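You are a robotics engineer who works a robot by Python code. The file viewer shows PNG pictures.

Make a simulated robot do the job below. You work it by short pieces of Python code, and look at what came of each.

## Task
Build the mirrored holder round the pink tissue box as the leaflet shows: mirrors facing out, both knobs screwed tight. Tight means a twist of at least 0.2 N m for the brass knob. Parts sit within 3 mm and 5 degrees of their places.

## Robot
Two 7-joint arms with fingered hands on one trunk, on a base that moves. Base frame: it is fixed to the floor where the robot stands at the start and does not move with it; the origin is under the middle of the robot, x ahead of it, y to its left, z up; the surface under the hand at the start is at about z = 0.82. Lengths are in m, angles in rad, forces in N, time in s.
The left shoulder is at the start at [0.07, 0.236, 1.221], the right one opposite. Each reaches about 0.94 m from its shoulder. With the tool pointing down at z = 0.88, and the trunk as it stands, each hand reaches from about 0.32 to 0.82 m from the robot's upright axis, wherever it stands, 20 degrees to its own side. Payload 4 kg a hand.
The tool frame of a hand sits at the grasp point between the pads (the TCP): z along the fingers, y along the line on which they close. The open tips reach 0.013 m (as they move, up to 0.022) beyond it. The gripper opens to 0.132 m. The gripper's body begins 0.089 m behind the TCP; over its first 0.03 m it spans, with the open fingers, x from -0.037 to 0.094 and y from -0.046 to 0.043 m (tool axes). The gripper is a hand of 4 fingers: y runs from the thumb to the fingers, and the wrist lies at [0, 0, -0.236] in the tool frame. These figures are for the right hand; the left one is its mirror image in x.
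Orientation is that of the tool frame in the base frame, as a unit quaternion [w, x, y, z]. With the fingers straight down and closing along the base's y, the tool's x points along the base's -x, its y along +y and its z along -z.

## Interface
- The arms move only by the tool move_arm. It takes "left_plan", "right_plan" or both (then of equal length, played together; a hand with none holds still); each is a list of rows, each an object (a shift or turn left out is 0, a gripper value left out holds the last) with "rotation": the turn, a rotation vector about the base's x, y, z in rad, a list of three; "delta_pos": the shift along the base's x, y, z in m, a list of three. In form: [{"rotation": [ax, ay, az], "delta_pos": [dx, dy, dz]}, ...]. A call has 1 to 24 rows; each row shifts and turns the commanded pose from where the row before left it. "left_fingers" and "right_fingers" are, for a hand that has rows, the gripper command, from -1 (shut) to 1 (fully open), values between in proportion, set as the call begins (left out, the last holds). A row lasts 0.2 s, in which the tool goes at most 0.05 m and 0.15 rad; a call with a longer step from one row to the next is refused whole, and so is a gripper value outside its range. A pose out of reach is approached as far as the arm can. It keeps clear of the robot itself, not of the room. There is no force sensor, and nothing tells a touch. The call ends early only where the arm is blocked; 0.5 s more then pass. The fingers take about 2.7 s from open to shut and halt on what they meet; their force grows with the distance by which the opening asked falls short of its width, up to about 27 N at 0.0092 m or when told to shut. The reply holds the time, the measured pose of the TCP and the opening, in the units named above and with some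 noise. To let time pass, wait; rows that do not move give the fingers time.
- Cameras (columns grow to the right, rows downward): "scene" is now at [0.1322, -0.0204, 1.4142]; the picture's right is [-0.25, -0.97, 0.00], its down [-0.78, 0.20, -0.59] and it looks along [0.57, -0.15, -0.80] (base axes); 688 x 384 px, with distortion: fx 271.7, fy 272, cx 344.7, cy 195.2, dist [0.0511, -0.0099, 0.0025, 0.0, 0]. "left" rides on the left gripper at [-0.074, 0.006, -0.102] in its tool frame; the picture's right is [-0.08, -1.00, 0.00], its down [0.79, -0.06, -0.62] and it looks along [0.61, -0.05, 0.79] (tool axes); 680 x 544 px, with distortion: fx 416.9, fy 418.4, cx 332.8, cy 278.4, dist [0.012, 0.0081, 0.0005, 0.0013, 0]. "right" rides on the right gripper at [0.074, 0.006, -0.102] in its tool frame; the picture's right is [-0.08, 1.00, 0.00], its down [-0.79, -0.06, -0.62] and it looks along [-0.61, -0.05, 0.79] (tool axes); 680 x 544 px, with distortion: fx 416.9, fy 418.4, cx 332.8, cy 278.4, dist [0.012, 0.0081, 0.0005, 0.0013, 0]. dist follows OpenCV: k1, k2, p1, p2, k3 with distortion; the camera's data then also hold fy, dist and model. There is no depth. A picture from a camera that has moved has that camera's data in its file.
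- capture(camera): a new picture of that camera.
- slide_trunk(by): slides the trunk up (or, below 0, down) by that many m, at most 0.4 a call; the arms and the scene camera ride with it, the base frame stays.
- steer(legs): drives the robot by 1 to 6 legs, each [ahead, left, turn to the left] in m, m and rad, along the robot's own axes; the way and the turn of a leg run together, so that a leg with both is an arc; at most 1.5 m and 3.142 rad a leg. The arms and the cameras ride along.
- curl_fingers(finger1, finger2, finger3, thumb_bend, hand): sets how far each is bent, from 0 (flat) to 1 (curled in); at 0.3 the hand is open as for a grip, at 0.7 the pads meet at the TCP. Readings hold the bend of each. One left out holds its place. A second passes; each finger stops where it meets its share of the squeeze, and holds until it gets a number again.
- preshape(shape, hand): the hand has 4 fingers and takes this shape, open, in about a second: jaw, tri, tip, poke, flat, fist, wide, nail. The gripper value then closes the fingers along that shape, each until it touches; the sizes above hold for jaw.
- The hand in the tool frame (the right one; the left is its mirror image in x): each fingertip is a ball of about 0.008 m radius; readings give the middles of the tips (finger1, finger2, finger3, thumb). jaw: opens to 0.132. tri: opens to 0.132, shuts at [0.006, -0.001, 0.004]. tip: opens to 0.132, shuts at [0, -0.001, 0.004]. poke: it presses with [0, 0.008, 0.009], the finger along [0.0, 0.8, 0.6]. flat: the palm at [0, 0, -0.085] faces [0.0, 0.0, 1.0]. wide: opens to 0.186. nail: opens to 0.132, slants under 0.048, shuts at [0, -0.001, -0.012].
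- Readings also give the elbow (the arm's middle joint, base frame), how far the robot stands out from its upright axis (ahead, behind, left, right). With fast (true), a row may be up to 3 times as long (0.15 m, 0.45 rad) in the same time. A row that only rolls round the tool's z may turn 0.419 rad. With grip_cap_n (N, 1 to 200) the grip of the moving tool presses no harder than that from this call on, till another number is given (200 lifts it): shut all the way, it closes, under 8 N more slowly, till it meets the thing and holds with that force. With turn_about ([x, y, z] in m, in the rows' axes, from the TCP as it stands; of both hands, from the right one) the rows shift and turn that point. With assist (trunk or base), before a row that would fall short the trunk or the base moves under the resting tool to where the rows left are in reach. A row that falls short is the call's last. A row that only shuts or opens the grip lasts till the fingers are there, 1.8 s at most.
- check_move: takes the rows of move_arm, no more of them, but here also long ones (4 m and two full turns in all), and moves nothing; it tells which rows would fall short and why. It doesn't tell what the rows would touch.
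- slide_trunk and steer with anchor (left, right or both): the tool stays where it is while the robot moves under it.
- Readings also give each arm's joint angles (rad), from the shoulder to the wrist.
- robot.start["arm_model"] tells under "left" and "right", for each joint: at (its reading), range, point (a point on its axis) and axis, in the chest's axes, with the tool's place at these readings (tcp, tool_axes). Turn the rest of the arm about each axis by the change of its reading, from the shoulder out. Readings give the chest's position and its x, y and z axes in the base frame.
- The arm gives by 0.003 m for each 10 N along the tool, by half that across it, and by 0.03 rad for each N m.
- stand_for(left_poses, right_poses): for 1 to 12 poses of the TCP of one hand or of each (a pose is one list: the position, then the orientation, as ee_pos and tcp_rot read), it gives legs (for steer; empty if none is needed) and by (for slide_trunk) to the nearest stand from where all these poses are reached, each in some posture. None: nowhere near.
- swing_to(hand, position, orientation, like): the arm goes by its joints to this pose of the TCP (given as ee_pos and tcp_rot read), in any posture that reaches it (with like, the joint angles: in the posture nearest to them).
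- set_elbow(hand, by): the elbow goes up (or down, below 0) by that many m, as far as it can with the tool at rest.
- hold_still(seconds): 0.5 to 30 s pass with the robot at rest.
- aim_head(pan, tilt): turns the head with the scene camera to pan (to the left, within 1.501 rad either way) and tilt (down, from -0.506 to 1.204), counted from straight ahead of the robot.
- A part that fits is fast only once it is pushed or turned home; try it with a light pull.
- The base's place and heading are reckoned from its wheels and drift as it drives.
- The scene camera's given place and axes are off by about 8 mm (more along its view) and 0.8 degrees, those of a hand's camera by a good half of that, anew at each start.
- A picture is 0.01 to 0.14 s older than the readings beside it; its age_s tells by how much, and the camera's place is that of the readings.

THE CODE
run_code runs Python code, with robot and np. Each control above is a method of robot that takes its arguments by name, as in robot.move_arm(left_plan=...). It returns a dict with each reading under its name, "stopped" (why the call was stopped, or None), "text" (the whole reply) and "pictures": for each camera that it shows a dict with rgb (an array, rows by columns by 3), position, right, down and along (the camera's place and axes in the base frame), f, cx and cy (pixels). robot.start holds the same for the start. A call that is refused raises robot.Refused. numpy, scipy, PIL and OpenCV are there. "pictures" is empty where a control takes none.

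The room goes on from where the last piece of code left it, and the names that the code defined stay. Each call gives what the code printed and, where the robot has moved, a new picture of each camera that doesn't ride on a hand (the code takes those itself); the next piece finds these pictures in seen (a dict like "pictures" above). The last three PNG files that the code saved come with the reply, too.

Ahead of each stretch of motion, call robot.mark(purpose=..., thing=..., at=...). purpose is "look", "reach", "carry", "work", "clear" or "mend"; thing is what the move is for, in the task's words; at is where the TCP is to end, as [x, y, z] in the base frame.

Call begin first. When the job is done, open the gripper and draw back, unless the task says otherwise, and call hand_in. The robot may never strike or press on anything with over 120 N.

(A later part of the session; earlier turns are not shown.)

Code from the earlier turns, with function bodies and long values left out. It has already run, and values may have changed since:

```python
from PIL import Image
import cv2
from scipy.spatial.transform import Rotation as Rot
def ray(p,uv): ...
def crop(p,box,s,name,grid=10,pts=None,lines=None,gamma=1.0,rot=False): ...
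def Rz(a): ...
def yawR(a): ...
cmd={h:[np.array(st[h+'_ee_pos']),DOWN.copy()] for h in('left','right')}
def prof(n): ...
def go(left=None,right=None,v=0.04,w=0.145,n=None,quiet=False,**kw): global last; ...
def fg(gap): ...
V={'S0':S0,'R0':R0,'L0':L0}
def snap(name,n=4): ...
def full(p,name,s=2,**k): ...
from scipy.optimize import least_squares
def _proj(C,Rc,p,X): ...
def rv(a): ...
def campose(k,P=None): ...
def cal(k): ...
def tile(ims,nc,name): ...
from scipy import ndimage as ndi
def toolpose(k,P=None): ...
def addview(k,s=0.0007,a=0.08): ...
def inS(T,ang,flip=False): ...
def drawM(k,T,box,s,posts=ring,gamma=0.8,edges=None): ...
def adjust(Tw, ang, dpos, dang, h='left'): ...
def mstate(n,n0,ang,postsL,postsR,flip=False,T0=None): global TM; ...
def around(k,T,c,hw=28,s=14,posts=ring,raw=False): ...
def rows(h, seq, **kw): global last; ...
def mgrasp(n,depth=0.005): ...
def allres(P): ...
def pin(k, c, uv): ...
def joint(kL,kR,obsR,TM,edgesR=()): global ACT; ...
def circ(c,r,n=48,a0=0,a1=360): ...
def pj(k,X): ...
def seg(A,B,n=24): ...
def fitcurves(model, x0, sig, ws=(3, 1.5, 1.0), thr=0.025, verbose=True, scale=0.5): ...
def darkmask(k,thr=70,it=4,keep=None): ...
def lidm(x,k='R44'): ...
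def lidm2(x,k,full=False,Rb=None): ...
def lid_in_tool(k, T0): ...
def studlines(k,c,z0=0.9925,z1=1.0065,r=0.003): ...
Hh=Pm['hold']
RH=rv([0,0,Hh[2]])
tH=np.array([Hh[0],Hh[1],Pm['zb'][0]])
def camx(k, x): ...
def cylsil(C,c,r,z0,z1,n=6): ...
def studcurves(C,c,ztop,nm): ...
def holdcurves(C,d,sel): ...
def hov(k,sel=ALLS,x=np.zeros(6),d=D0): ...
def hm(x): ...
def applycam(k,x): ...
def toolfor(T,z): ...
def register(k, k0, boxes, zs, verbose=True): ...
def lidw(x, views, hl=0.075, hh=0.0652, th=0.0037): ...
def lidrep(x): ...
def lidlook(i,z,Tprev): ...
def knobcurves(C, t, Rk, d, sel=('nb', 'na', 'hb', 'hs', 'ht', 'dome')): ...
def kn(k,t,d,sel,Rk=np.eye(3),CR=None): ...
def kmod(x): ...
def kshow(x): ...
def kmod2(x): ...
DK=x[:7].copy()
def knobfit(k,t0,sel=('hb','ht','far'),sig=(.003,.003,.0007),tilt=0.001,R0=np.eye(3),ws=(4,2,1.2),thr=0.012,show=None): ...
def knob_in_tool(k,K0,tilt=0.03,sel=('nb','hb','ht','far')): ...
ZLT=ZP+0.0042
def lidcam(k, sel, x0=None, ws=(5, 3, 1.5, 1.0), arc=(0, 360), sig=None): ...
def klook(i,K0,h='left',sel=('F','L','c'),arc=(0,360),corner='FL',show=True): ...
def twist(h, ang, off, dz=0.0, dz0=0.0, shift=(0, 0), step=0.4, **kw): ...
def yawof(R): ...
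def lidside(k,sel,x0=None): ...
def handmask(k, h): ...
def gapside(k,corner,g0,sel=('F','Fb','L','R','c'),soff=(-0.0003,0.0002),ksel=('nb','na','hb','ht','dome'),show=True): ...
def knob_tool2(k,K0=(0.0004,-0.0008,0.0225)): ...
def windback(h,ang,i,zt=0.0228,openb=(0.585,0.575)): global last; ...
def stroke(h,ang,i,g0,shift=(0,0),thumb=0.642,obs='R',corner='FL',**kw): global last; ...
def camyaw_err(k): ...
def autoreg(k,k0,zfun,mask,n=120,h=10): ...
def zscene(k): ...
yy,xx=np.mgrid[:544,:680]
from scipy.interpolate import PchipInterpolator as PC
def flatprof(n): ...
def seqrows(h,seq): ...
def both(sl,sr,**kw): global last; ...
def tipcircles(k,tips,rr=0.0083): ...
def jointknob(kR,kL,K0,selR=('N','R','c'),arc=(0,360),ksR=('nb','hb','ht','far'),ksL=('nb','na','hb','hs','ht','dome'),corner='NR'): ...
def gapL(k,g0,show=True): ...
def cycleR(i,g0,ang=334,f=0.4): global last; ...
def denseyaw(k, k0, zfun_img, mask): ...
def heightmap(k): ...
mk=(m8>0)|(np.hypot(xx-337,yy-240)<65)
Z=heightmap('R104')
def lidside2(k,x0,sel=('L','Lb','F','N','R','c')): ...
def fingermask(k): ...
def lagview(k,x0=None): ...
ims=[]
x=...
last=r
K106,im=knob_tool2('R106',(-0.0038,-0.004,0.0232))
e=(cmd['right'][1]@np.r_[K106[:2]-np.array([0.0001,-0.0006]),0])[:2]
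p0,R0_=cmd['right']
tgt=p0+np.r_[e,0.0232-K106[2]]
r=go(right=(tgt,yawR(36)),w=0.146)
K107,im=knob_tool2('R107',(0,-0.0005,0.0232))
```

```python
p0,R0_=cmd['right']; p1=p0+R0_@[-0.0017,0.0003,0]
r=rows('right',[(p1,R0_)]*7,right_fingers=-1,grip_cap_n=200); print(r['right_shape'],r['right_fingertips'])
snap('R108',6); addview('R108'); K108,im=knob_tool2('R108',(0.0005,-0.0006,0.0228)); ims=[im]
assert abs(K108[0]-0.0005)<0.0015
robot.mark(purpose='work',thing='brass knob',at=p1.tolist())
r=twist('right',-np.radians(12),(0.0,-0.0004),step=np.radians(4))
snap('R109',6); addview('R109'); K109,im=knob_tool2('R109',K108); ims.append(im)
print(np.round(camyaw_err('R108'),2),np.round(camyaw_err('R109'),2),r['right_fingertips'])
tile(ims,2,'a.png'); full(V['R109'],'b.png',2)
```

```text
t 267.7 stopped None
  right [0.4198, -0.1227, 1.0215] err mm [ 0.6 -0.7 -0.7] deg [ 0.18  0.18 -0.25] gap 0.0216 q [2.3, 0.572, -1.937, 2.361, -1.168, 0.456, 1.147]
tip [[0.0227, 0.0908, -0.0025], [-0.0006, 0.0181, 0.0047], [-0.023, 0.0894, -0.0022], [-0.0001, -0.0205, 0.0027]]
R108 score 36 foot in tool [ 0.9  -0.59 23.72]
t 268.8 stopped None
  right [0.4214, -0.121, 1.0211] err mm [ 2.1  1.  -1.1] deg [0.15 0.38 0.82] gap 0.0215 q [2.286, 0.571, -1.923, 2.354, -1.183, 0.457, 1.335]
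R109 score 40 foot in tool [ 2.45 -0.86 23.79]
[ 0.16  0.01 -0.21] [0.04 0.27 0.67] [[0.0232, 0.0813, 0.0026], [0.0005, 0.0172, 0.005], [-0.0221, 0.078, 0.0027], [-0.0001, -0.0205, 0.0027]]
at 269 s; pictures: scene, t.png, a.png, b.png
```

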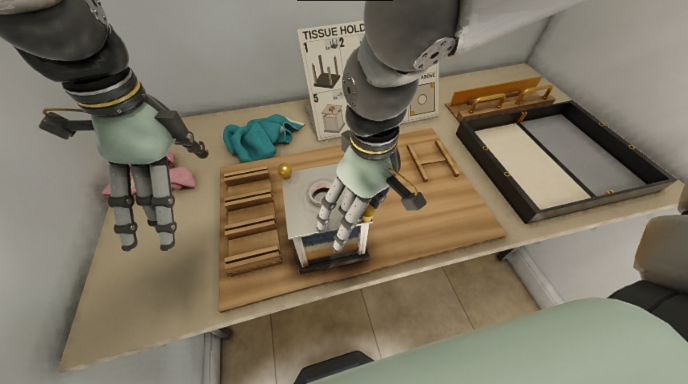

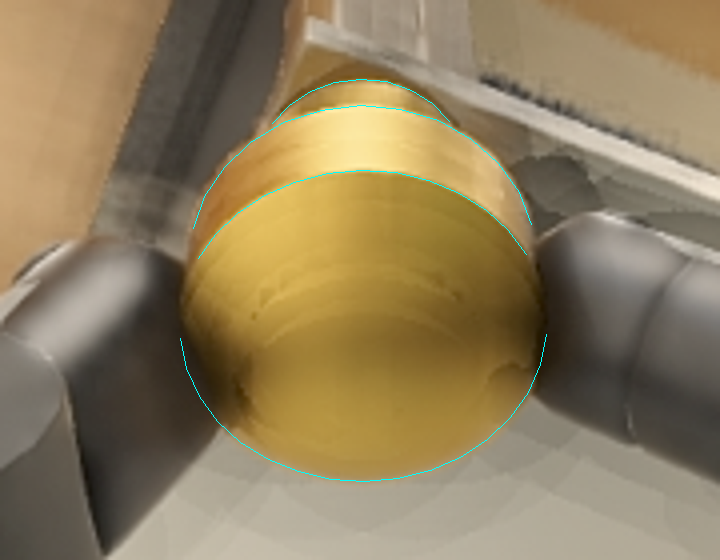

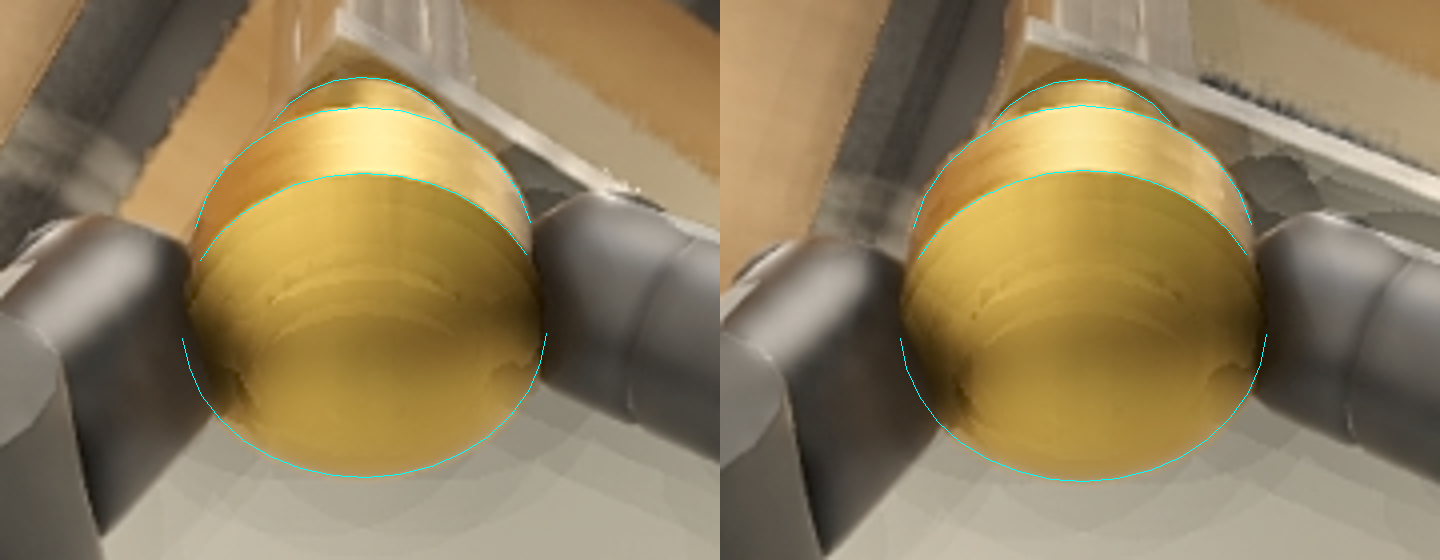

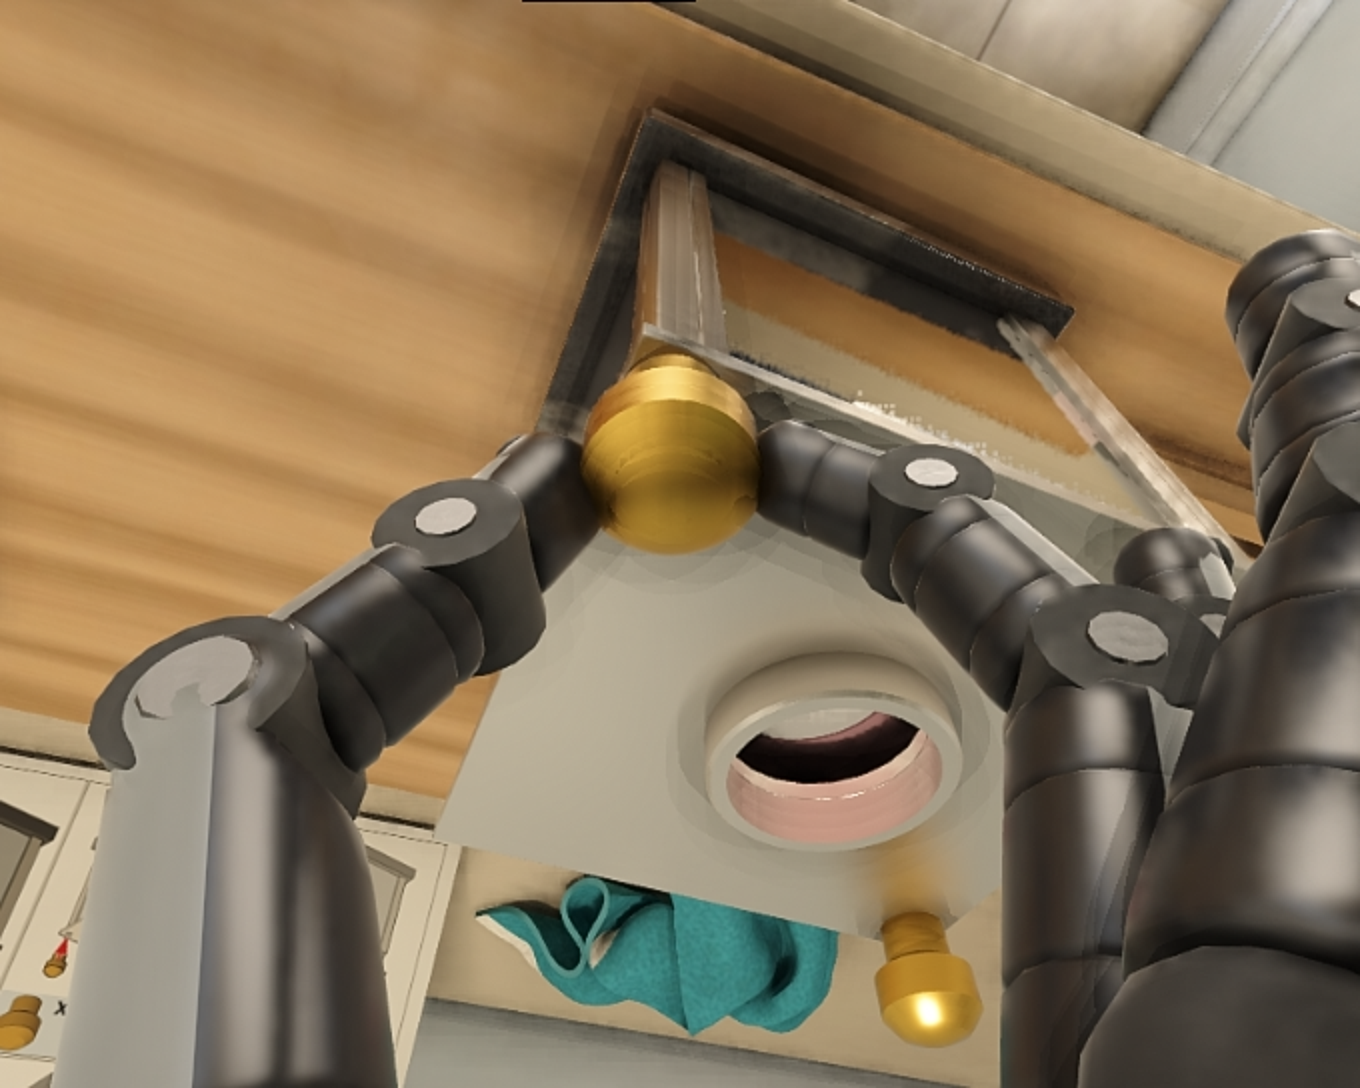

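```python
robot.mark(purpose='clear',thing='brass knob',at=[0.42,-0.123,1.07])
r=go(right=tuple(cmd['right']),n=2,right_fingers=fg(0.048)); print(r['right_fingertips'])
snap('R110',6); addview('R110'); print(np.round(camyaw_err('R110'),2))
def denseyaw2(k,k0,Z,mask,sig=(4,2,1)):
    x=np.zeros(6); C0,R0=campose(k0); p0=cal(k0)
    for sg in sig:
        g=lambda q:cv2.cvtColor(V[q]['rgb'],cv2.COLOR_RGB2GRAY).astype(np.float32)
        hp=lambda z:cv2.GaussianBlur(z,(0,0),sg)-cv2.GaussianBlur(z,(0,0),3*sg); a,b=hp(g(k0)),hp(g(k))
        gm=np.hypot(cv2.Sobel(a,cv2.CV_32F,1,0),cv2.Sobel(a,cv2.CV_32F,0,1))/8
        ok=(gm>1.2/sg)&~ndi.binary_dilation(mask,iterations=int(4*sg))&np.isfinite(Z); ok[:12]=ok[-12:]=False; ok[:,:12]=ok[:,-12:]=False
        v,u=np.nonzero(ok); j=np.random.RandomState(0).permutation(len(u))[:15000]; u,v=u[j],v[j]
        d=ray(p0,np.c_[u,v]); X=C0+d*((Z[v,u]-C0[2])/d[:,2])[:,None]; I=a[v,u]; off=np.c_[u,v]-_proj(C0,R0,V[k0],X)
        def f(x):
            q=_proj(C0+x[:3]*1e-3,rv(x[3:]*1e-3)@R0,V[k],X)+off; return np.r_[(ndi.map_coordinates(b,[q[:,1],q[:,0]],order=1)-I)/1.5,x[:3]/3]
        s=least_squares(f,x,loss='soft_l1',jac=lambda x:np.stack([(f(x+e*0.1)-f(x-e*0.1))/0.2 for e in np.eye(6)],1)); x=s.x
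    print(k0,'->',k,len(u),'px; shift mm',np.round(x[:3],2),'turn deg',np.round(np.degrees(x[3:]*1e-3),3),'rms',np.round(np.sqrt(np.mean(s.fun**2))*1.5,2),'of',np.round(I.std(),1),'=> twist %.2f N m'%(-x[5]*1e-3/0.03))
    return x*1e-3,ok
def hmap2(k,dx=(0.002,-0.0025)):
    Z=heightmap(k); p=cal(k); d=ray(p,np.c_[xx.ravel(),yy.ravel()]); C=p['position']; at=lambda z:C+d*((z-C[2])/d[:,2])[:,None]; Z=Z.ravel()
    for z in np.linspace(0.835,1.03,14):
        h=(at(z)-tH-[*dx,0])@RH; Z[np.maximum(abs(h[:,0]),abs(h[:,1]))<0.085]=np.nan
    h=(at(1.01)-tH-[*dx,0])@RH; rr=np.hypot(h[:,0],h[:,1]); Z[(rr>0.021)&(rr<0.03)]=1.01
    return Z.reshape(544,680)
mk=fingermask('R109')
x_,ok=denseyaw2('R110','R109',hmap2('R109'),mk)
im=V['R109']['rgb'].copy(); im[ok]=[0,255,255]; Image.fromarray(im).save('a.png')
print(lagview('R109',np.r_[0.4875,-0.061,ZLT,0,0,0.027])[:3],lagview('R110',np.r_[0.4875,-0.061,ZLT,0,0,0.027])[:3])
x_,ok=denseyaw2('L79','L78',hmap2('L78',(0,0)),darkmask('L78',thr=85,it=4)|darkmask('L79',thr=85,it=4)|(np.hypot(xx-347,yy-255)<58))
snap('L110',6); addview('L110'); V['L110']['mask']=handmask('L110',None); x110,ls=lidside2('L110',x,('L','F','N','R')); print(np.round(x110,4)); full(V['L110'],'b.png',2,lines=ls)
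```

```text
t 270.7 stopped None
  right [0.4193, -0.1225, 1.0205] err mm [ 0.  -0.5 -1.7] deg [-0.06 -0.25  0.01] gap 0.0483 q [2.29, 0.571, -1.92, 2.361, -1.185, 0.456, 1.356]
[[0.023, 0.1026, -0.0113], [0.0001, 0.032, 0.0049], [-0.0232, 0.1007, -0.0105], [-0.0003, -0.0332, 0.0027]]
[-0.15 -0.12 -0.02]
R109 -> R110 15000 px; shift mm [-3.14  1.02  0.5 ] turn deg [-0.297 -0.447 -0.854] rms 6.87 of 8.9 => twist 0.50 N m
(np.float64(-1.2562285218156446), np.float64(0.07899971402197463), np.float64(0.7302091092185101)) (np.float64(-1.8545465908370682), np.float64(0.09274809131488368), np.float64(-0.007173355902622193))
L78 -> L79 12457 px; shift mm [0.03 0.68 1.13] turn deg [ 0.014  0.063 -0.366] rms 3.27 of 7.0 => twist 0.21 N m
L110/L:47(-0.02,0.11) L110/F:41(0.11,0.10) L110/N:50(-0.09,0.06) L110/R:44(-0.02,0.07)
[ 0.4872 -0.0598  0.9964 -0.0011 -0.0014  0.0267]
at 271 s; pictures: scene, a.png, b.png
```

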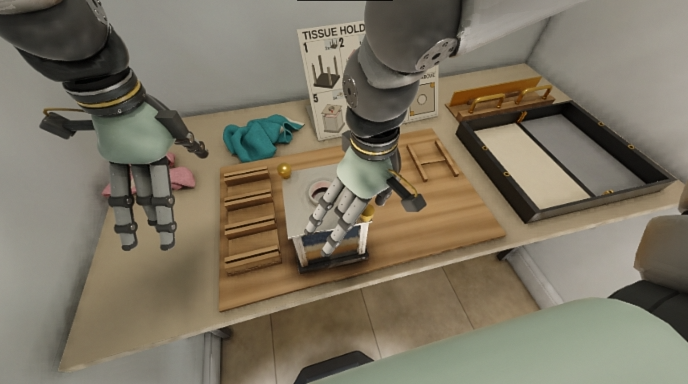

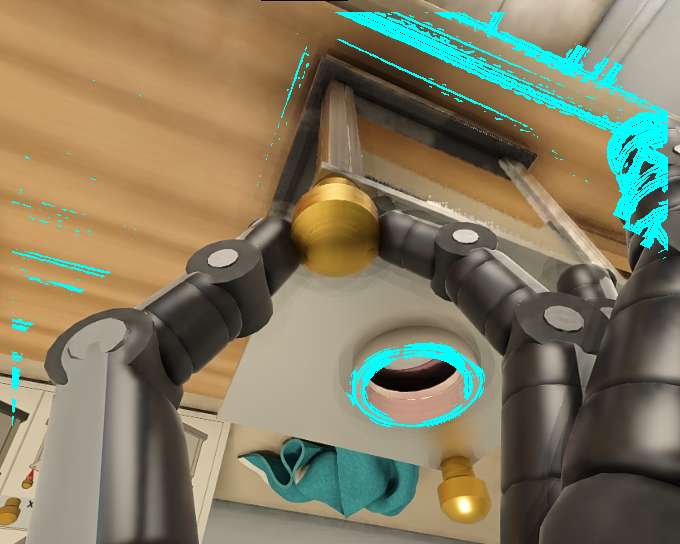

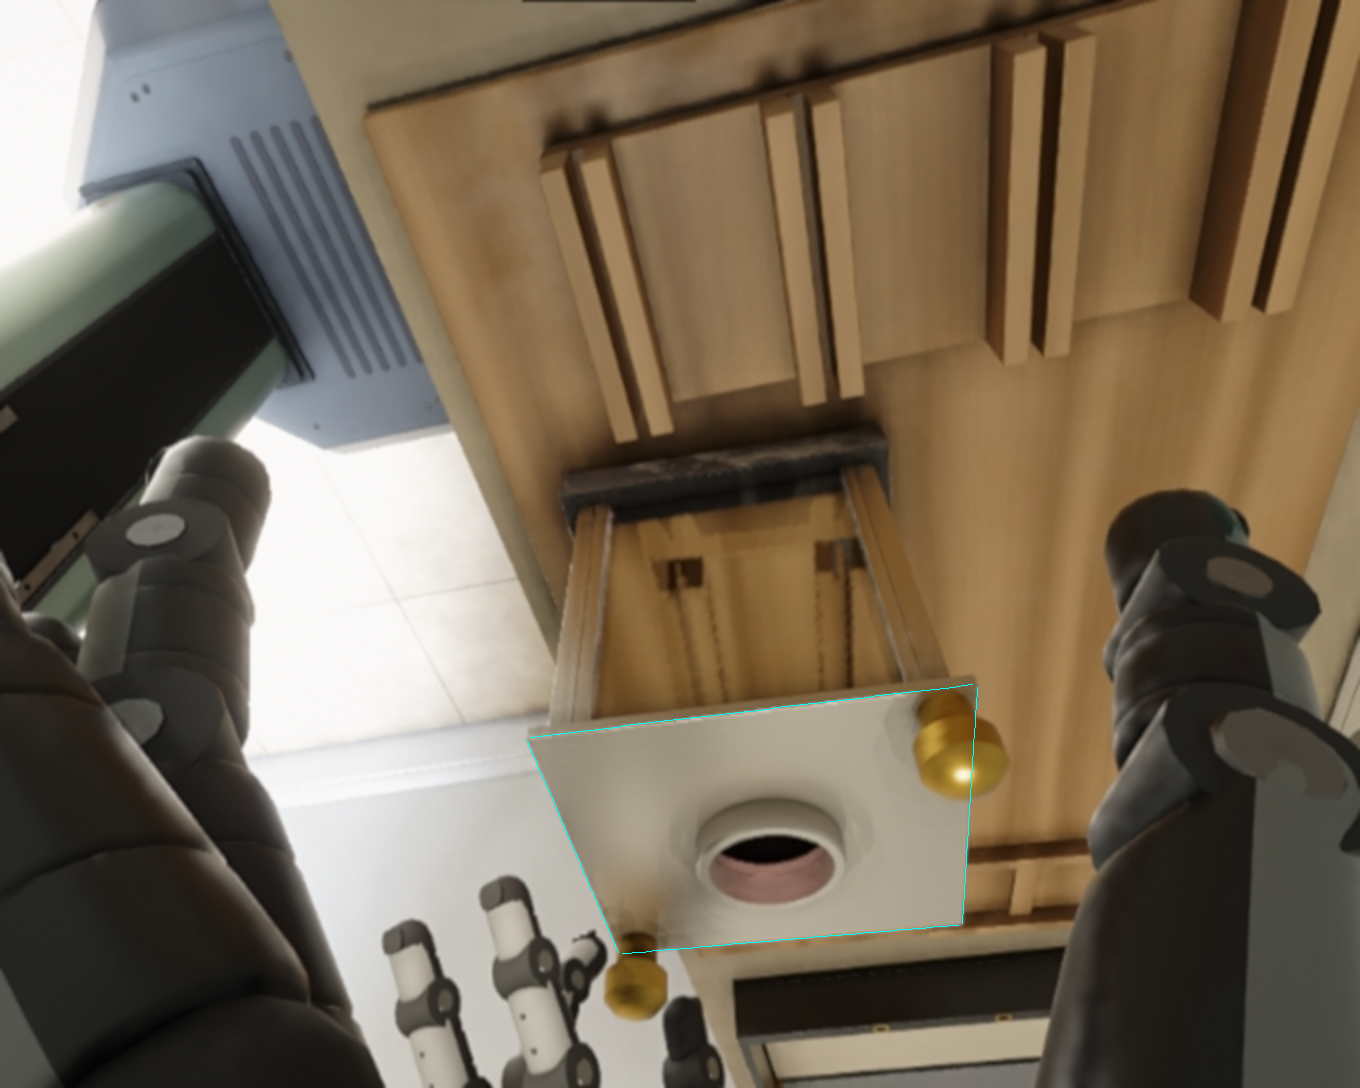

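```python
p0=cmd['right'][0].copy(); pf=np.array([0.5532,0.0020,1.0215])
robot.mark(purpose='reach',thing='brass knob',at=pf.tolist())
fr=PC([0,0.2,0.35,0.65,0.8,1],np.array([p0,p0+[0.001,0.001,0.036],p0+[0.025,0.023,0.05],pf+[-0.025,-0.023,0.05],pf+[-0.001,-0.001,0.036],pf]))
n=14; s=prof(n)[1:]; sr=[(fr(u),yawR(24+23*min(1,u/0.8))) for u in s]; q=seqrows('right',sr)
print([round(np.linalg.norm(a['delta_pos'])*1000) for a in q]); print(np.round([a[0] for a in sr],3))
txt=robot.check_move(right_plan=q)['text']; print(txt)
```

```text
[7, 10, 11, 11, 22, 29, 40, 40, 29, 22, 11, 11, 10, 7]
[[ 0.419 -0.122  1.03 ]
 [ 0.419 -0.122  1.04 ]
 [ 0.42  -0.121  1.051]
 [ 0.421 -0.12   1.061]
 [ 0.436 -0.107  1.071]
 [ 0.457 -0.088  1.072]
 [ 0.486 -0.06   1.072]
 [ 0.516 -0.032  1.072]
 [ 0.537 -0.013  1.07 ]
 [ 0.551  0.     1.06 ]
 [ 0.553  0.001  1.05 ]
 [ 0.553  0.002  1.039]
 [ 0.553  0.002  1.029]
 [ 0.553  0.002  1.021]]
every row is in reach
right fingertips at the last pose, as now bent (base frame): [[0.463, 0.054, 1.031], [0.53, 0.023, 1.015], [0.495, 0.087, 1.031], [0.577, -0.021, 1.017]]
at 271 s; pictures: scene
```

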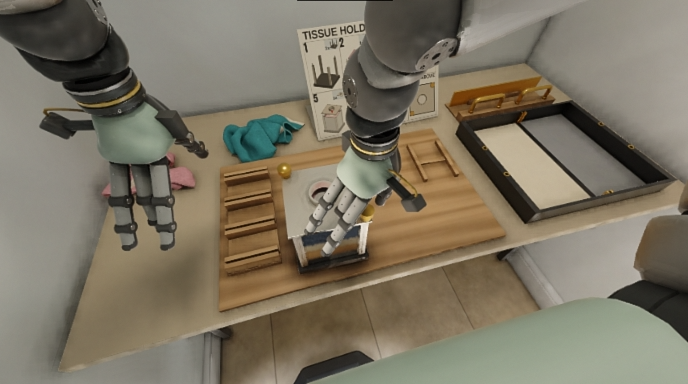

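```python
r=rows('right',sr); print(r['right_fingertips'])
snap('R111',5); addview('R111'); snap('L111',4); addview('L111')
tp,Rp=toolpose('R111'); Kg=(np.array([0.5535,0.0025,ZLT])-tp)@Rp; print(Kg*1000)
K111,im=knob_tool2('R111',Kg); im.save('a.png'); full(V['R111'],'b.png',1); full(V['L111'],'c.png',1)
```

```text
t 274.0 stopped None
  right [0.5535, 0.0017, 1.0195] err mm [ 0.3 -0.3 -2. ] deg [-0.39  0.33 -0.12] gap 0.0483 q [2.199, 0.12, -2.032, 1.689, -1.124, 0.578, 0.737]
[[0.0229, 0.1033, -0.0118], [0.0001, 0.032, 0.0049], [-0.0231, 0.1014, -0.0127], [-0.0003, -0.0332, 0.0027]]
[-0.4254  0.8736 22.6909]
R111 score 43 foot in tool [-0.92 -0.78 22.03]
at 274 s; pictures: scene, a.png, b.png, c.png
```

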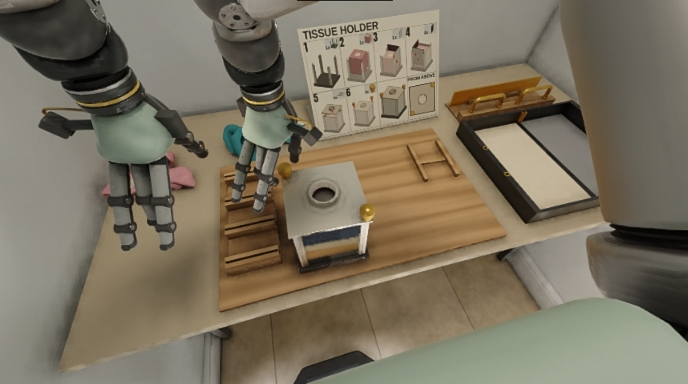

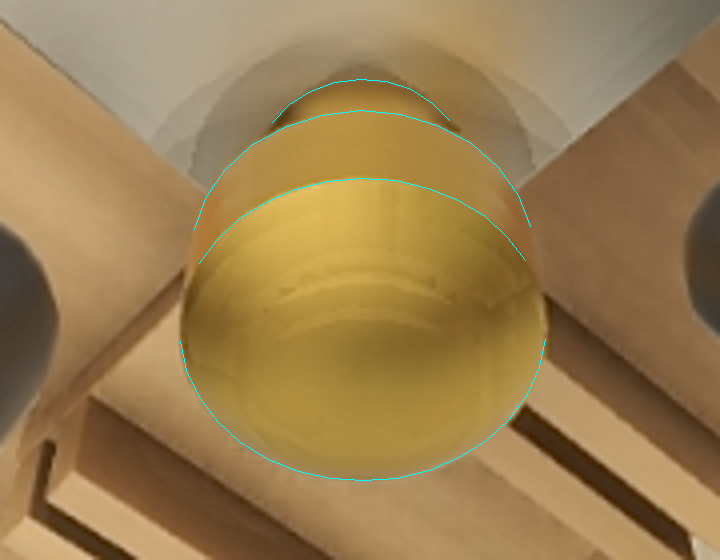

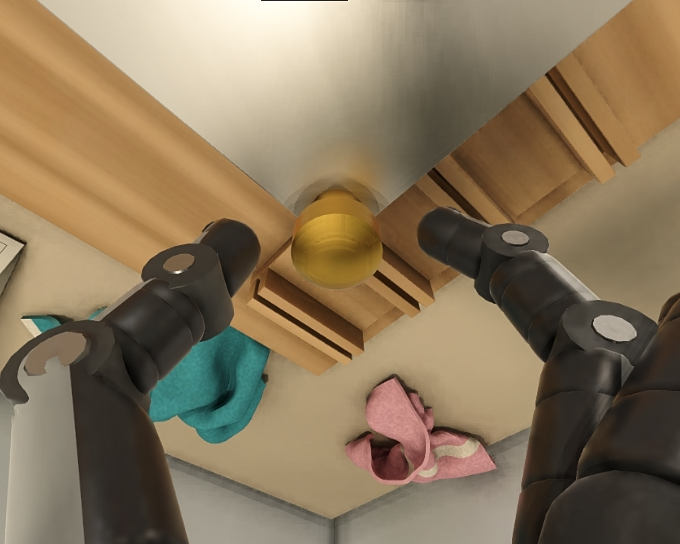

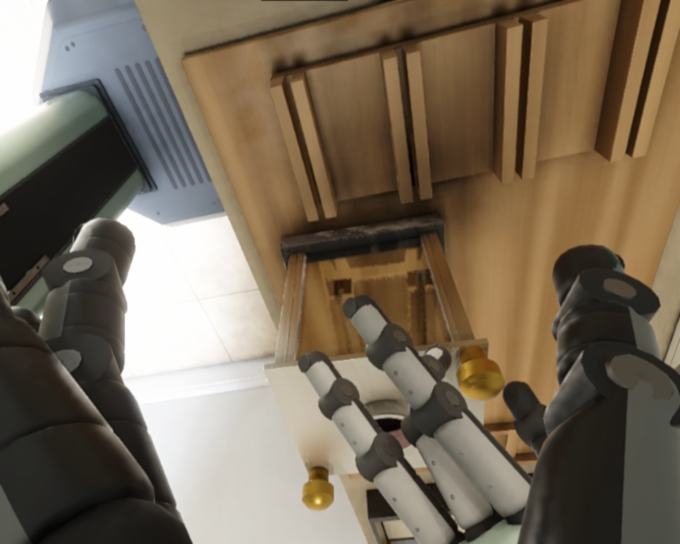

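```python
p0,R0_=cmd['right']; p1=p0+R0_@[-0.0012,-0.0001,-0.0011]
r=rows('right',[(p1,R0_)]*8,right_fingers=-1,grip_cap_n=200); print(r['right_shape'],r['right_fingertips'])
snap('R112',6); addview('R112'); K112,im=knob_tool2('R112',(0.0003,-0.0006,0.0230)); ims=[im]
assert abs(K112[0]-0.0003)<0.0015
robot.mark(purpose='work',thing='brass knob',at=p1.tolist())
r=twist('right',-np.radians(15),(0.0,-0.0004),step=np.radians(5))
snap('R113',6); addview('R113'); K113,im=knob_tool2('R113',K112); ims.append(im)
print(np.round(camyaw_err('R112'),2),np.round(camyaw_err('R113'),2),r['right_fingertips'])
tile(ims,2,'a.png'); full(V['R113'],'b.png',1)
```

```text
t 276.6 stopped None
  right [0.5534, 0.0027, 1.0208] err mm [-0.7 -0.1 -1.8] deg [ 0.12  0.3  -0.12] gap 0.0219 q [2.201, 0.12, -2.032, 1.686, -1.124, 0.581, 0.733]
tip [[0.0224, 0.0844, 0.0007], [0.0, 0.0182, 0.0061], [-0.0232, 0.0783, 0.0026], [0.0006, -0.0203, 0.0029]]
R112 score 34 foot in tool [ 0.45 -0.66 22.97]
t 277.8 stopped None
  right [0.5551, 0.0024, 1.0206] err mm [ 0.9 -0.5 -2. ] deg [-0.06  0.22  0.41] gap 0.0219 q [2.171, 0.131, -1.991, 1.676, -1.175, 0.557, 0.965]
R113 score 34 foot in tool [ 1.22 -0.55 22.9 ]
[-0.01  0.5  -0.11] [-0.03  0.26  0.42] [[0.0236, 0.0821, 0.001], [0.0, 0.0182, 0.0061], [-0.0233, 0.0785, 0.0022], [0.0006, -0.0203, 0.0029]]
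at 278 s; pictures: scene, t.png, a.png, b.png
```

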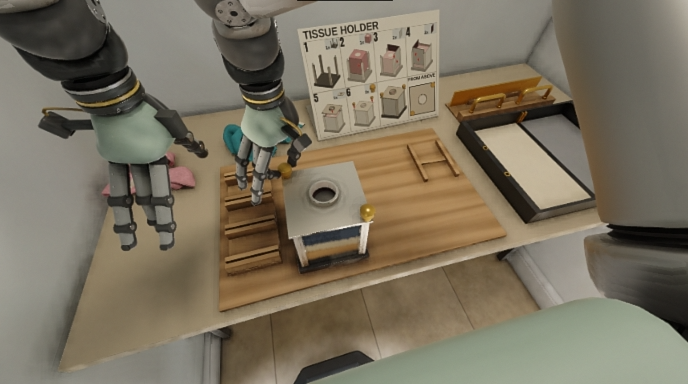

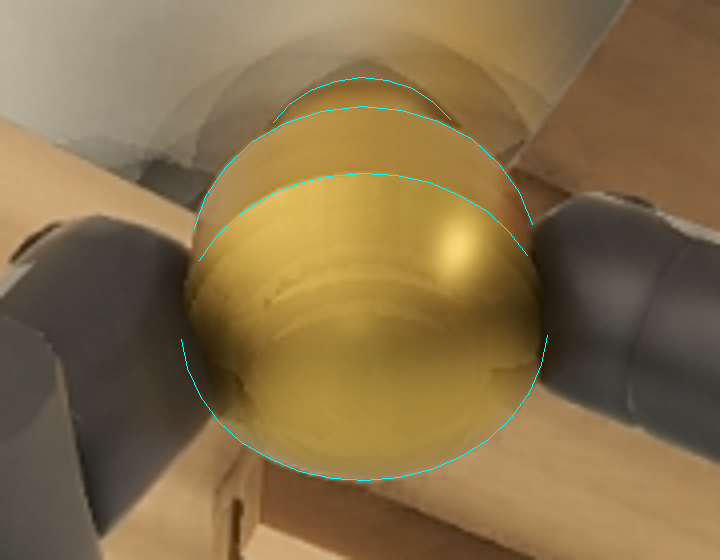

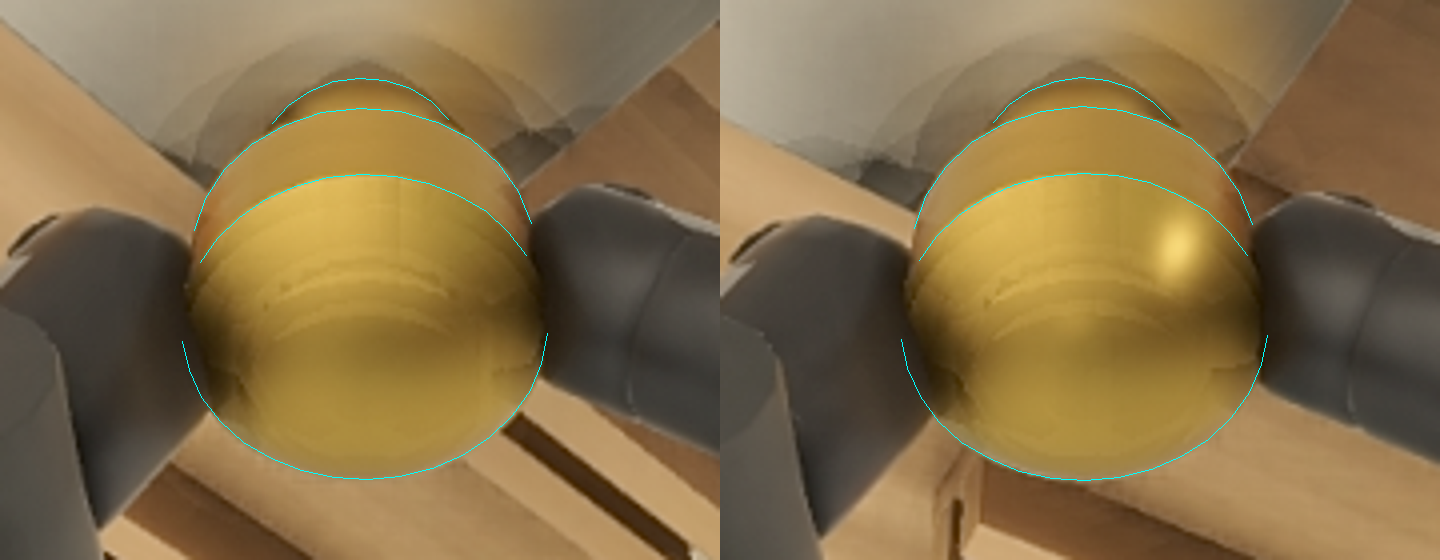

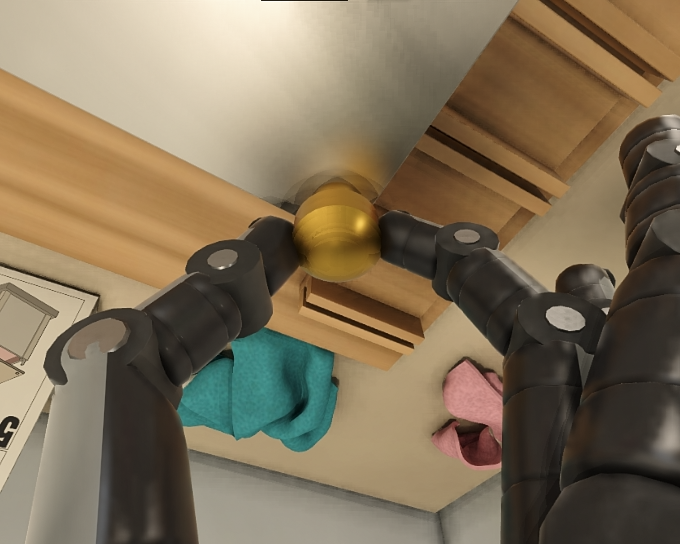

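```python
r=twist('right',-np.radians(10),(0.0,-0.0004),step=np.radians(5),shift=(cmd['right'][1]@[0.0004,0,0])[:2])
snap('R114',6); addview('R114'); K114,im=knob_tool2('R114',K113); q0=r['right_joint angles']
print(np.round(camyaw_err('R114'),2),r['right_fingertips'])
robot.mark(purpose='clear',thing='brass knob',at=[0.56,-0.26,1.08])
r=go(right=tuple(cmd['right']),n=2,right_fingers=fg(0.048)); print(r['right_fingertips'],np.round(np.array(r['right_joint angles'])-q0,3))
snap('R115',6); addview('R115'); print(np.round(camyaw_err('R115'),2))
mk=fingermask('R114'); mk[100:,600:]=True; mk[250:,540:]=True
def hmap3(k):
    p=cal(k); d=ray(p,np.c_[xx.ravel(),yy.ravel()]); C=p['position']; at=lambda z:C+d*((z-C[2])/d[:,2])[:,None]
    Z=np.full(len(d),0.83); q=at(0.825); Z[(q[:,0]>1.02)|(q[:,1]>0.58)|(q[:,0]<0.35)]=0.6; Z[d[:,2]>-0.15]=np.nan
    Z[(q[:,0]>0.83)&(q[:,1]<-0.1)]=0.9
    r_=at(0.852); Z[(r_[:,0]>0.43)&(r_[:,0]<0.73)&(r_[:,1]>0.04)&(r_[:,1]<0.17)]=0.852
    h=(at(ZLT)-tH-[0.002,-0.002,0])@RH@Rz(1.6); m=np.maximum(abs(h[:,0]),abs(h[:,1])); Z[m<0.081]=np.nan
    return Z.reshape(544,680)
x_,ok=denseyaw2('R115','R114',hmap3('R114'),mk)
im=V['R114']['rgb'].copy(); im[ok]=[0,255,255]; Image.fromarray(im).save('a.png')
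```

```text
t 278.7 stopped None
  right [0.5569, 0.0041, 1.0199] err mm [ 3.   1.4 -2.7] deg [ 0.13 -0.09  0.15] gap 0.0215 q [2.164, 0.138, -1.979, 1.679, -1.183, 0.545, 1.141]
R114 score 14 foot in tool [ 1.94 -0.75 21.77]
[ 0.16 -0.16  0.26] [[0.0236, 0.0821, 0.001], [-0.0003, 0.0164, 0.0053], [-0.0233, 0.0785, 0.0022], [0.0006, -0.0203, 0.0029]]
t 280.4 stopped None
  right [0.5532, 0.0013, 1.0215] err mm [-0.7 -1.4 -1.1] deg [0.   0.   0.01] gap 0.0489 q [2.164, 0.138, -1.979, 1.681, -1.187, 0.546, 1.147]
[[0.0227, 0.0958, -0.006], [0.0003, 0.0316, 0.005], [-0.022, 0.1016, -0.0117], [0.0003, -0.033, 0.0028]] [ 0.     0.     0.     0.002 -0.004  0.001  0.006]
[-0.05  0.09 -0.08]
R114 -> R115 15000 px; shift mm [-2.87 -1.47  1.5 ] turn deg [-0.158  0.169 -0.228] rms 2.55 of 9.9 => twist 0.13 N m
at 280 s; pictures: scene, t.png, a.png
```

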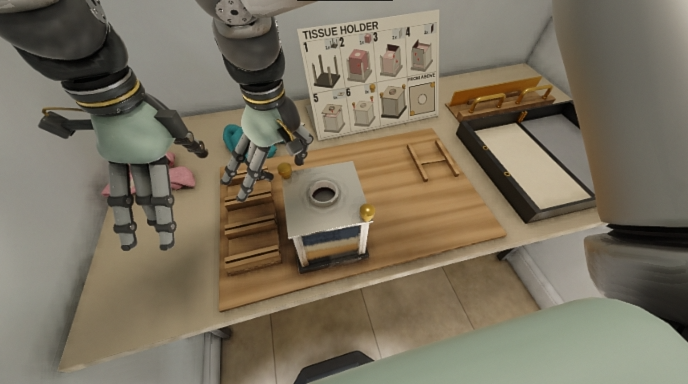

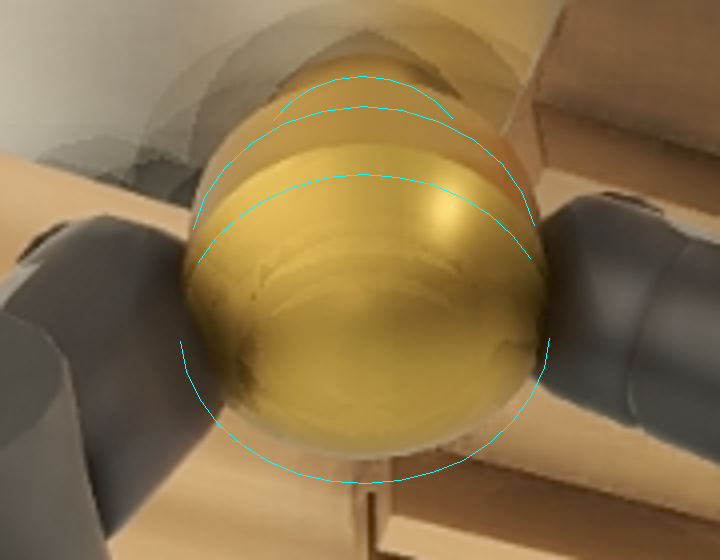

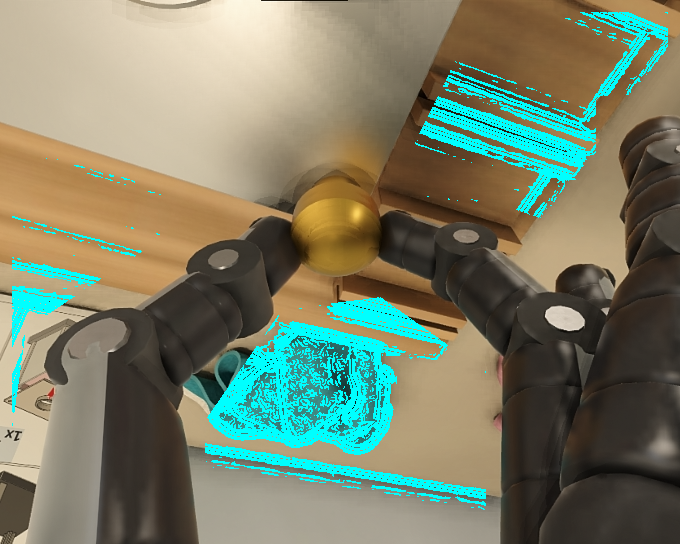

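```python
def denselag(k,k0,Z,mask0,mask1,sig=(3,1.5,1)):
    # pose of view k from view k0, starting from the commanded motion; returns the turn beyond the command
    C0,R0=campose(k0); p0=cal(k0); h=V[k]['cam']; (pa,Ra),(pb,Rb)=V[k0]['cmd'][h],V[k]['cmd'][h]; dR=Rb@Ra.T
    tp,Rp=toolpose(k0); C1=tp+(pb-pa)+dR@(C0-tp); R1=dR@R0; x=np.zeros(6)
    g=lambda q:cv2.cvtColor(V[q]['rgb'],cv2.COLOR_RGB2GRAY).astype(np.float32)
    for sg in sig:
        hp=lambda z:cv2.GaussianBlur(z,(0,0),sg)-cv2.GaussianBlur(z,(0,0),3*sg); a,b=hp(g(k0)),hp(g(k))
        gm=np.hypot(cv2.Sobel(a,cv2.CV_32F,1,0),cv2.Sobel(a,cv2.CV_32F,0,1))/8
        ok=(gm>1.2/sg)&~ndi.binary_dilation(mask0,iterations=int(4*sg))&np.isfinite(Z); ok[:12]=ok[-12:]=False; ok[:,:12]=ok[:,-12:]=False
        v,u=np.nonzero(ok); d=ray(p0,np.c_[u,v]); X=C0+d*((Z[v,u]-C0[2])/d[:,2])[:,None]; I=a[v,u]
        q=_proj(C1+x[:3]*1e-3,rv(x[3:]*1e-3)@R1,V[k],X); m1=ndi.binary_dilation(mask1,iterations=int(4*sg)+4); keep=(q[:,0]>14)&(q[:,0]<665)&(q[:,1]>14)&(q[:,1]<529); keep[keep]&=~m1[q[keep,1].astype(int),q[keep,0].astype(int)]
        X,I=X[keep],I[keep]
        def f(x):
            q=_proj(C1+x[:3]*1e-3,rv(x[3:]*1e-3)@R1,V[k],X); return np.r_[(ndi.map_coordinates(b,[q[:,1],q[:,0]],order=1)-I)/1.5,x[:3]/0.3]
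        s=least_squares(f,x,loss='soft_l1',jac=lambda x:np.stack([(f(x+e*0.1)-f(x-e*0.1))/0.2 for e in np.eye(6)],1)); x=s.x
    print(k0,'->',k,len(I),'px; shift mm',np.round(x[:3],2),'turn deg',np.round(np.degrees(x[3:]*1e-3),3),'rms',np.round(np.sqrt(np.mean(s.fun**2))*1.5,2),'of',np.round(I.std(),1)); return x
def hmap4(k):
    Z=hmap3(k); p=cal(k); d=ray(p,np.c_[xx.ravel(),yy.ravel()]); C=p['position']; q=C+d*((0.825-C[2])/d[:,2])[:,None]; Z=Z.ravel()
    Z[Z==0.6]=np.nan; Z[Z==0.9]=np.nan; r_=C+d*((0.858-C[2])/d[:,2])[:,None]; Z[Z==0.852]=0.856; Z[(Z==0.83)&(q[:,0]>0.79)]=0.84
    return Z.reshape(544,680)
for a_,b_ in(('R111','R112'),('R112','R113'),('R113','R114'),('R113','R115'),('R112','R115'),('R114','R115')): denselag(b_,a_,hmap4(a_),mk,mk)
for k in('R111','R112','R113','R114','R115'):
    lag,sd,e,x,ls=lagview(k,np.r_[0.4875,-0.0605,ZLT,0,0,0.027]); print(k,'lag by lid %.2f +-%.2f'%(lag,sd),' by readings %.2f'%e,V[k]['rd']['right_joint angles'],np.round((np.array(V[k]['rd']['right_ee_pos'])-V[k]['cmd']['right'][0])*1000,1))
snap('L115',5); addview('L115'); V['L115']['mask']=handmask('L115',None); x115,ls=lidside2('L115',x110,('L','N','R')); print(np.round(x115,4),np.round(x110,4))
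snap('S115',5); crop(V['S115'],(260,140,400,285),7,'a.png',grid=0)
```

```text
R111 -> R112 22156 px; shift mm [ 0.15 -0.25 -0.42] turn deg [ 0.135  0.05  -0.025] rms 2.03 of 11.6
R112 -> R113 14390 px; shift mm [-0.1   0.37  0.4 ] turn deg [-0.359 -0.202  0.596] rms 3.82 of 12.0
R113 -> R114 16401 px; shift mm [ 1.71  0.05 -1.35] turn deg [ 0.281 -0.366 -0.008] rms 2.29 of 9.4
R113 -> R115 16742 px; shift mm [-1.16 -0.8   0.54] turn deg [ 0.008 -0.186 -0.255] rms 2.56 of 9.7
R112 -> R115 6908 px; shift mm [-2.18 -0.09  0.22] turn deg [-0.38  -0.501  0.244] rms 4.53 of 10.2
R114 -> R115 25579 px; shift mm [-2.76 -1.45  1.58] turn deg [-0.167  0.184 -0.224] rms 1.71 of 9.8
R111 lag by lid -1.86 +-0.11  by readings -0.18 [2.199, 0.12, -2.032, 1.689, -1.124, 0.578, 0.737] [ 0.3 -0.3 -2. ]
R112 lag by lid -1.80 +-0.11  by readings -0.12 [2.201, 0.12, -2.032, 1.686, -1.124, 0.581, 0.733] [-0.7 -0.1 -1.8]
R113 lag by lid -1.30 +-0.13  by readings 0.41 [2.171, 0.131, -1.991, 1.676, -1.175, 0.557, 0.965] [ 0.9 -0.5 -2. ]
R114 lag by lid -1.35 +-0.13  by readings 0.21 [2.164, 0.138, -1.979, 1.679, -1.183, 0.545, 1.141] [ 3.   1.4 -2.7]
R115 lag by lid -1.52 +-0.13  by readings -0.04 [2.164, 0.138, -1.979, 1.681, -1.187, 0.546, 1.147] [-0.7 -1.4 -1.1]
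L115/L:31(-0.10,0.10) L115/N:31(0.01,0.14) L115/R:31(-0.19,0.07)
[ 0.4867 -0.0614  0.9969 -0.003  -0.0018  0.0283] [ 0.4872 -0.0598  0.9964 -0.0011 -0.0014  0.0267]
at 280 s; pictures: a.png
```

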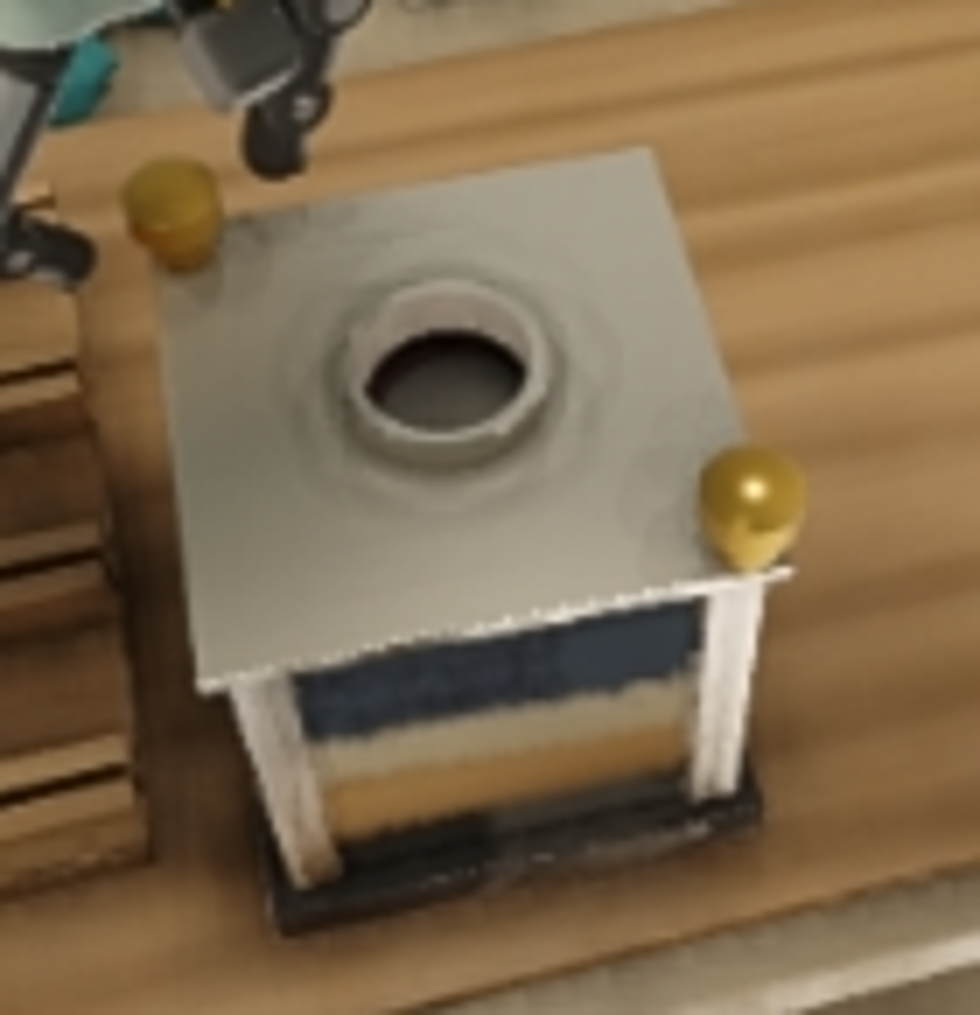

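```python
print(cmd['right'][0], yawof(cmd['right'][1]))
print({k:v for k,v in last.items() if k not in ('pictures','text')})
print(sorted(V.keys())[-40:])
```

```text
[0.5539 0.0027 1.0226] 21.999999999999996
{'stopped': None, 'clock': 280.4, 'left_ee_pos': [0.4983, 0.1513, 1.0804], 'left_tcp_rot': [-0.001, -0.597, 0.802, -0.001], 'left_finger_gap': 0.1318, 'left_shape': 'tip', 'left_bend': [0.02, 0.3, 0.01, 0.3], 'left_fingertips': [[-0.0227, 0.1021, -0.0114], [0.0007, 0.0733, 0.0052], [0.0232, 0.1011, -0.0109], [0.0, -0.0762, 0.004]], 'left_joint angles': [2.47, 0.539, -2.121, 2.073, -1.173, 0.639, -0.41], 'left_elbow': [0.3279, 0.3932, 1.4525], 'right_ee_pos': [0.5532, 0.0013, 1.0215], 'right_tcp_rot': [0.0, -0.191, 0.982, 0.0], 'right_finger_gap': 0.0489, 'right_shape': 'tip', 'right_bend': [0.07, 0.56, 0.01, 0.55], 'right_fingertips': [[0.0227, 0.0958, -0.006], [0.0003, 0.0316, 0.005], [-0.022, 0.1016, -0.0117], [0.0003, -0.033, 0.0028]], 'right_joint angles': [2.164, 0.138, -1.979, 1.681, -1.187, 0.546, 1.147], 'right_elbow': [0.4165, -0.2537, 1.4001], "right joints allow a turn about the tool's z of": [1.92, -4.538], 'trunk travel left (down, up)': [-0.695, 0.245], 'robot x, y, heading': [0.0533, -0.0, -0.004], 'stands out': [0.547, 0.288, 0.47, 0.32], 'chest position': [0.0555, 0.0004, 1.2153], 'chest axes': [[1.0, 0.0006, -0.0035], [-0.0006, 1.0, -0.0007], [0.0035, 0.0007, 1.0]], 'head pan, tilt': [-0.255, 0.932]}
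['R98', 'R99', 'S0', 'S1', 'S105', 'S11', 'S115', 'S12', 'S13', 'S14', 'S18', 'S19', 'S2', 'S20', 'S21', 'S24', 'S26', 'S27', 'S28', 'S3', 'S30', 'S32', 'S36', 'S38', 'S4', 'S42', 'S44', 'S47', 'S48', 'S49', 'S5', 'S50', 'S51', 'S52', 'S56', 'S6', 'S61', 'S62', 'S80', 'S9']
at 280 s; pictures: none, as the robot has not moved
```

```python
ks=[k for k in V if k[0] in 'RL' and k[1:].isdigit() and int(k[1:])>=100]
for k in sorted(ks,key=lambda s:int(s[1:])):
    h=V[k]['cam']; print(k,V[k]['rd']['clock'],np.round(V[k]['cmd'][h][0],4),round(yawof(V[k]['cmd'][h][1]),1),V[k]['rd'].get(h+'_finger_gap'),np.round(camyaw_err(k),2))
print(DK)
snap('R116',6); addview('R116'); full(V['R116'],'a.png',2)
snap('L116',6); addview('L116'); full(V['L116'],'b.png',2)
```

```text
R100 255.7 [ 0.4145 -0.1195  1.0231] -108.0 0.0216 [ 0.    0.22 -0.16]
R101 256.6 [ 0.4145 -0.1195  1.0231] -108.0 0.1112 [ 0.    0.21 -0.16]
R102 259.1 [ 0.414  -0.1191  1.0227] 73.0 0.1112 [-0.13  0.19 -0.14]
L102 259.1 [0.5  0.15 1.08] 73.0 0.1318 [-0.24  0.14  0.45]
R103 260.5 [ 0.4143 -0.119   1.0226] 18.0 0.1111 [-0.14  0.4   0.73]
L103 260.5 [0.5  0.15 1.08] 73.0 0.1318 [-0.23  0.15  0.44]
R104 262.0 [ 0.4144 -0.119   1.0226] -12.0 0.1105 [0.06 0.17 0.16]
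R105 262.6 [ 0.4144 -0.119   1.0226] -12.0 0.11 [-0.    0.19  0.15]
L105 262.6 [0.5  0.15 1.08] 73.0 0.1318 [-0.24 -0.01  0.3 ]
R106 263.8 [ 0.4144 -0.119   1.0226] -12.0 0.1235 [ 0.09 -0.14 -0.03]
L106 263.8 [0.5  0.15 1.08] 73.0 0.1318 [-0.08  0.06  0.37]
R107 265.8 [ 0.418  -0.1233  1.0222] 36.0 0.1236 [ 0.16  0.19 -0.11]
R108 267.7 [ 0.4192 -0.122   1.0222] 36.0 0.0216 [ 0.16  0.01 -0.21]
R109 268.8 [ 0.4193 -0.122   1.0222] 24.0 0.0215 [0.04 0.27 0.67]
R110 270.7 [ 0.4193 -0.122   1.0222] 24.0 0.0483 [-0.15 -0.12 -0.02]
L110 270.7 [0.5  0.15 1.08] 73.0 0.1318 [-0.06  0.06  0.36]
R111 274.0 [0.5532 0.002  1.0215] 47.0 0.0483 [-0.12  0.26 -0.23]
L111 274.0 [0.5  0.15 1.08] 73.0 0.1318 [-0.22  0.07  0.34]
R112 276.6 [0.5541 0.0028 1.0226] 47.0 0.0219 [-0.01  0.5  -0.11]
R113 277.8 [0.5542 0.0029 1.0226] 32.0 0.0219 [-0.03  0.26  0.42]
R114 278.7 [0.5539 0.0027 1.0226] 22.0 0.0215 [ 0.16 -0.16  0.26]
R115 280.4 [0.5539 0.0027 1.0226] 22.0 0.0489 [-0.05  0.09 -0.08]
L115 280.4 [0.5  0.15 1.08] 73.0 0.1318 [-0.22  0.07  0.33]
[0.0089 0.0143 0.0134 0.0243 0.009  0.0289 0.03  ]
at 280 s; pictures: a.png, b.png
```

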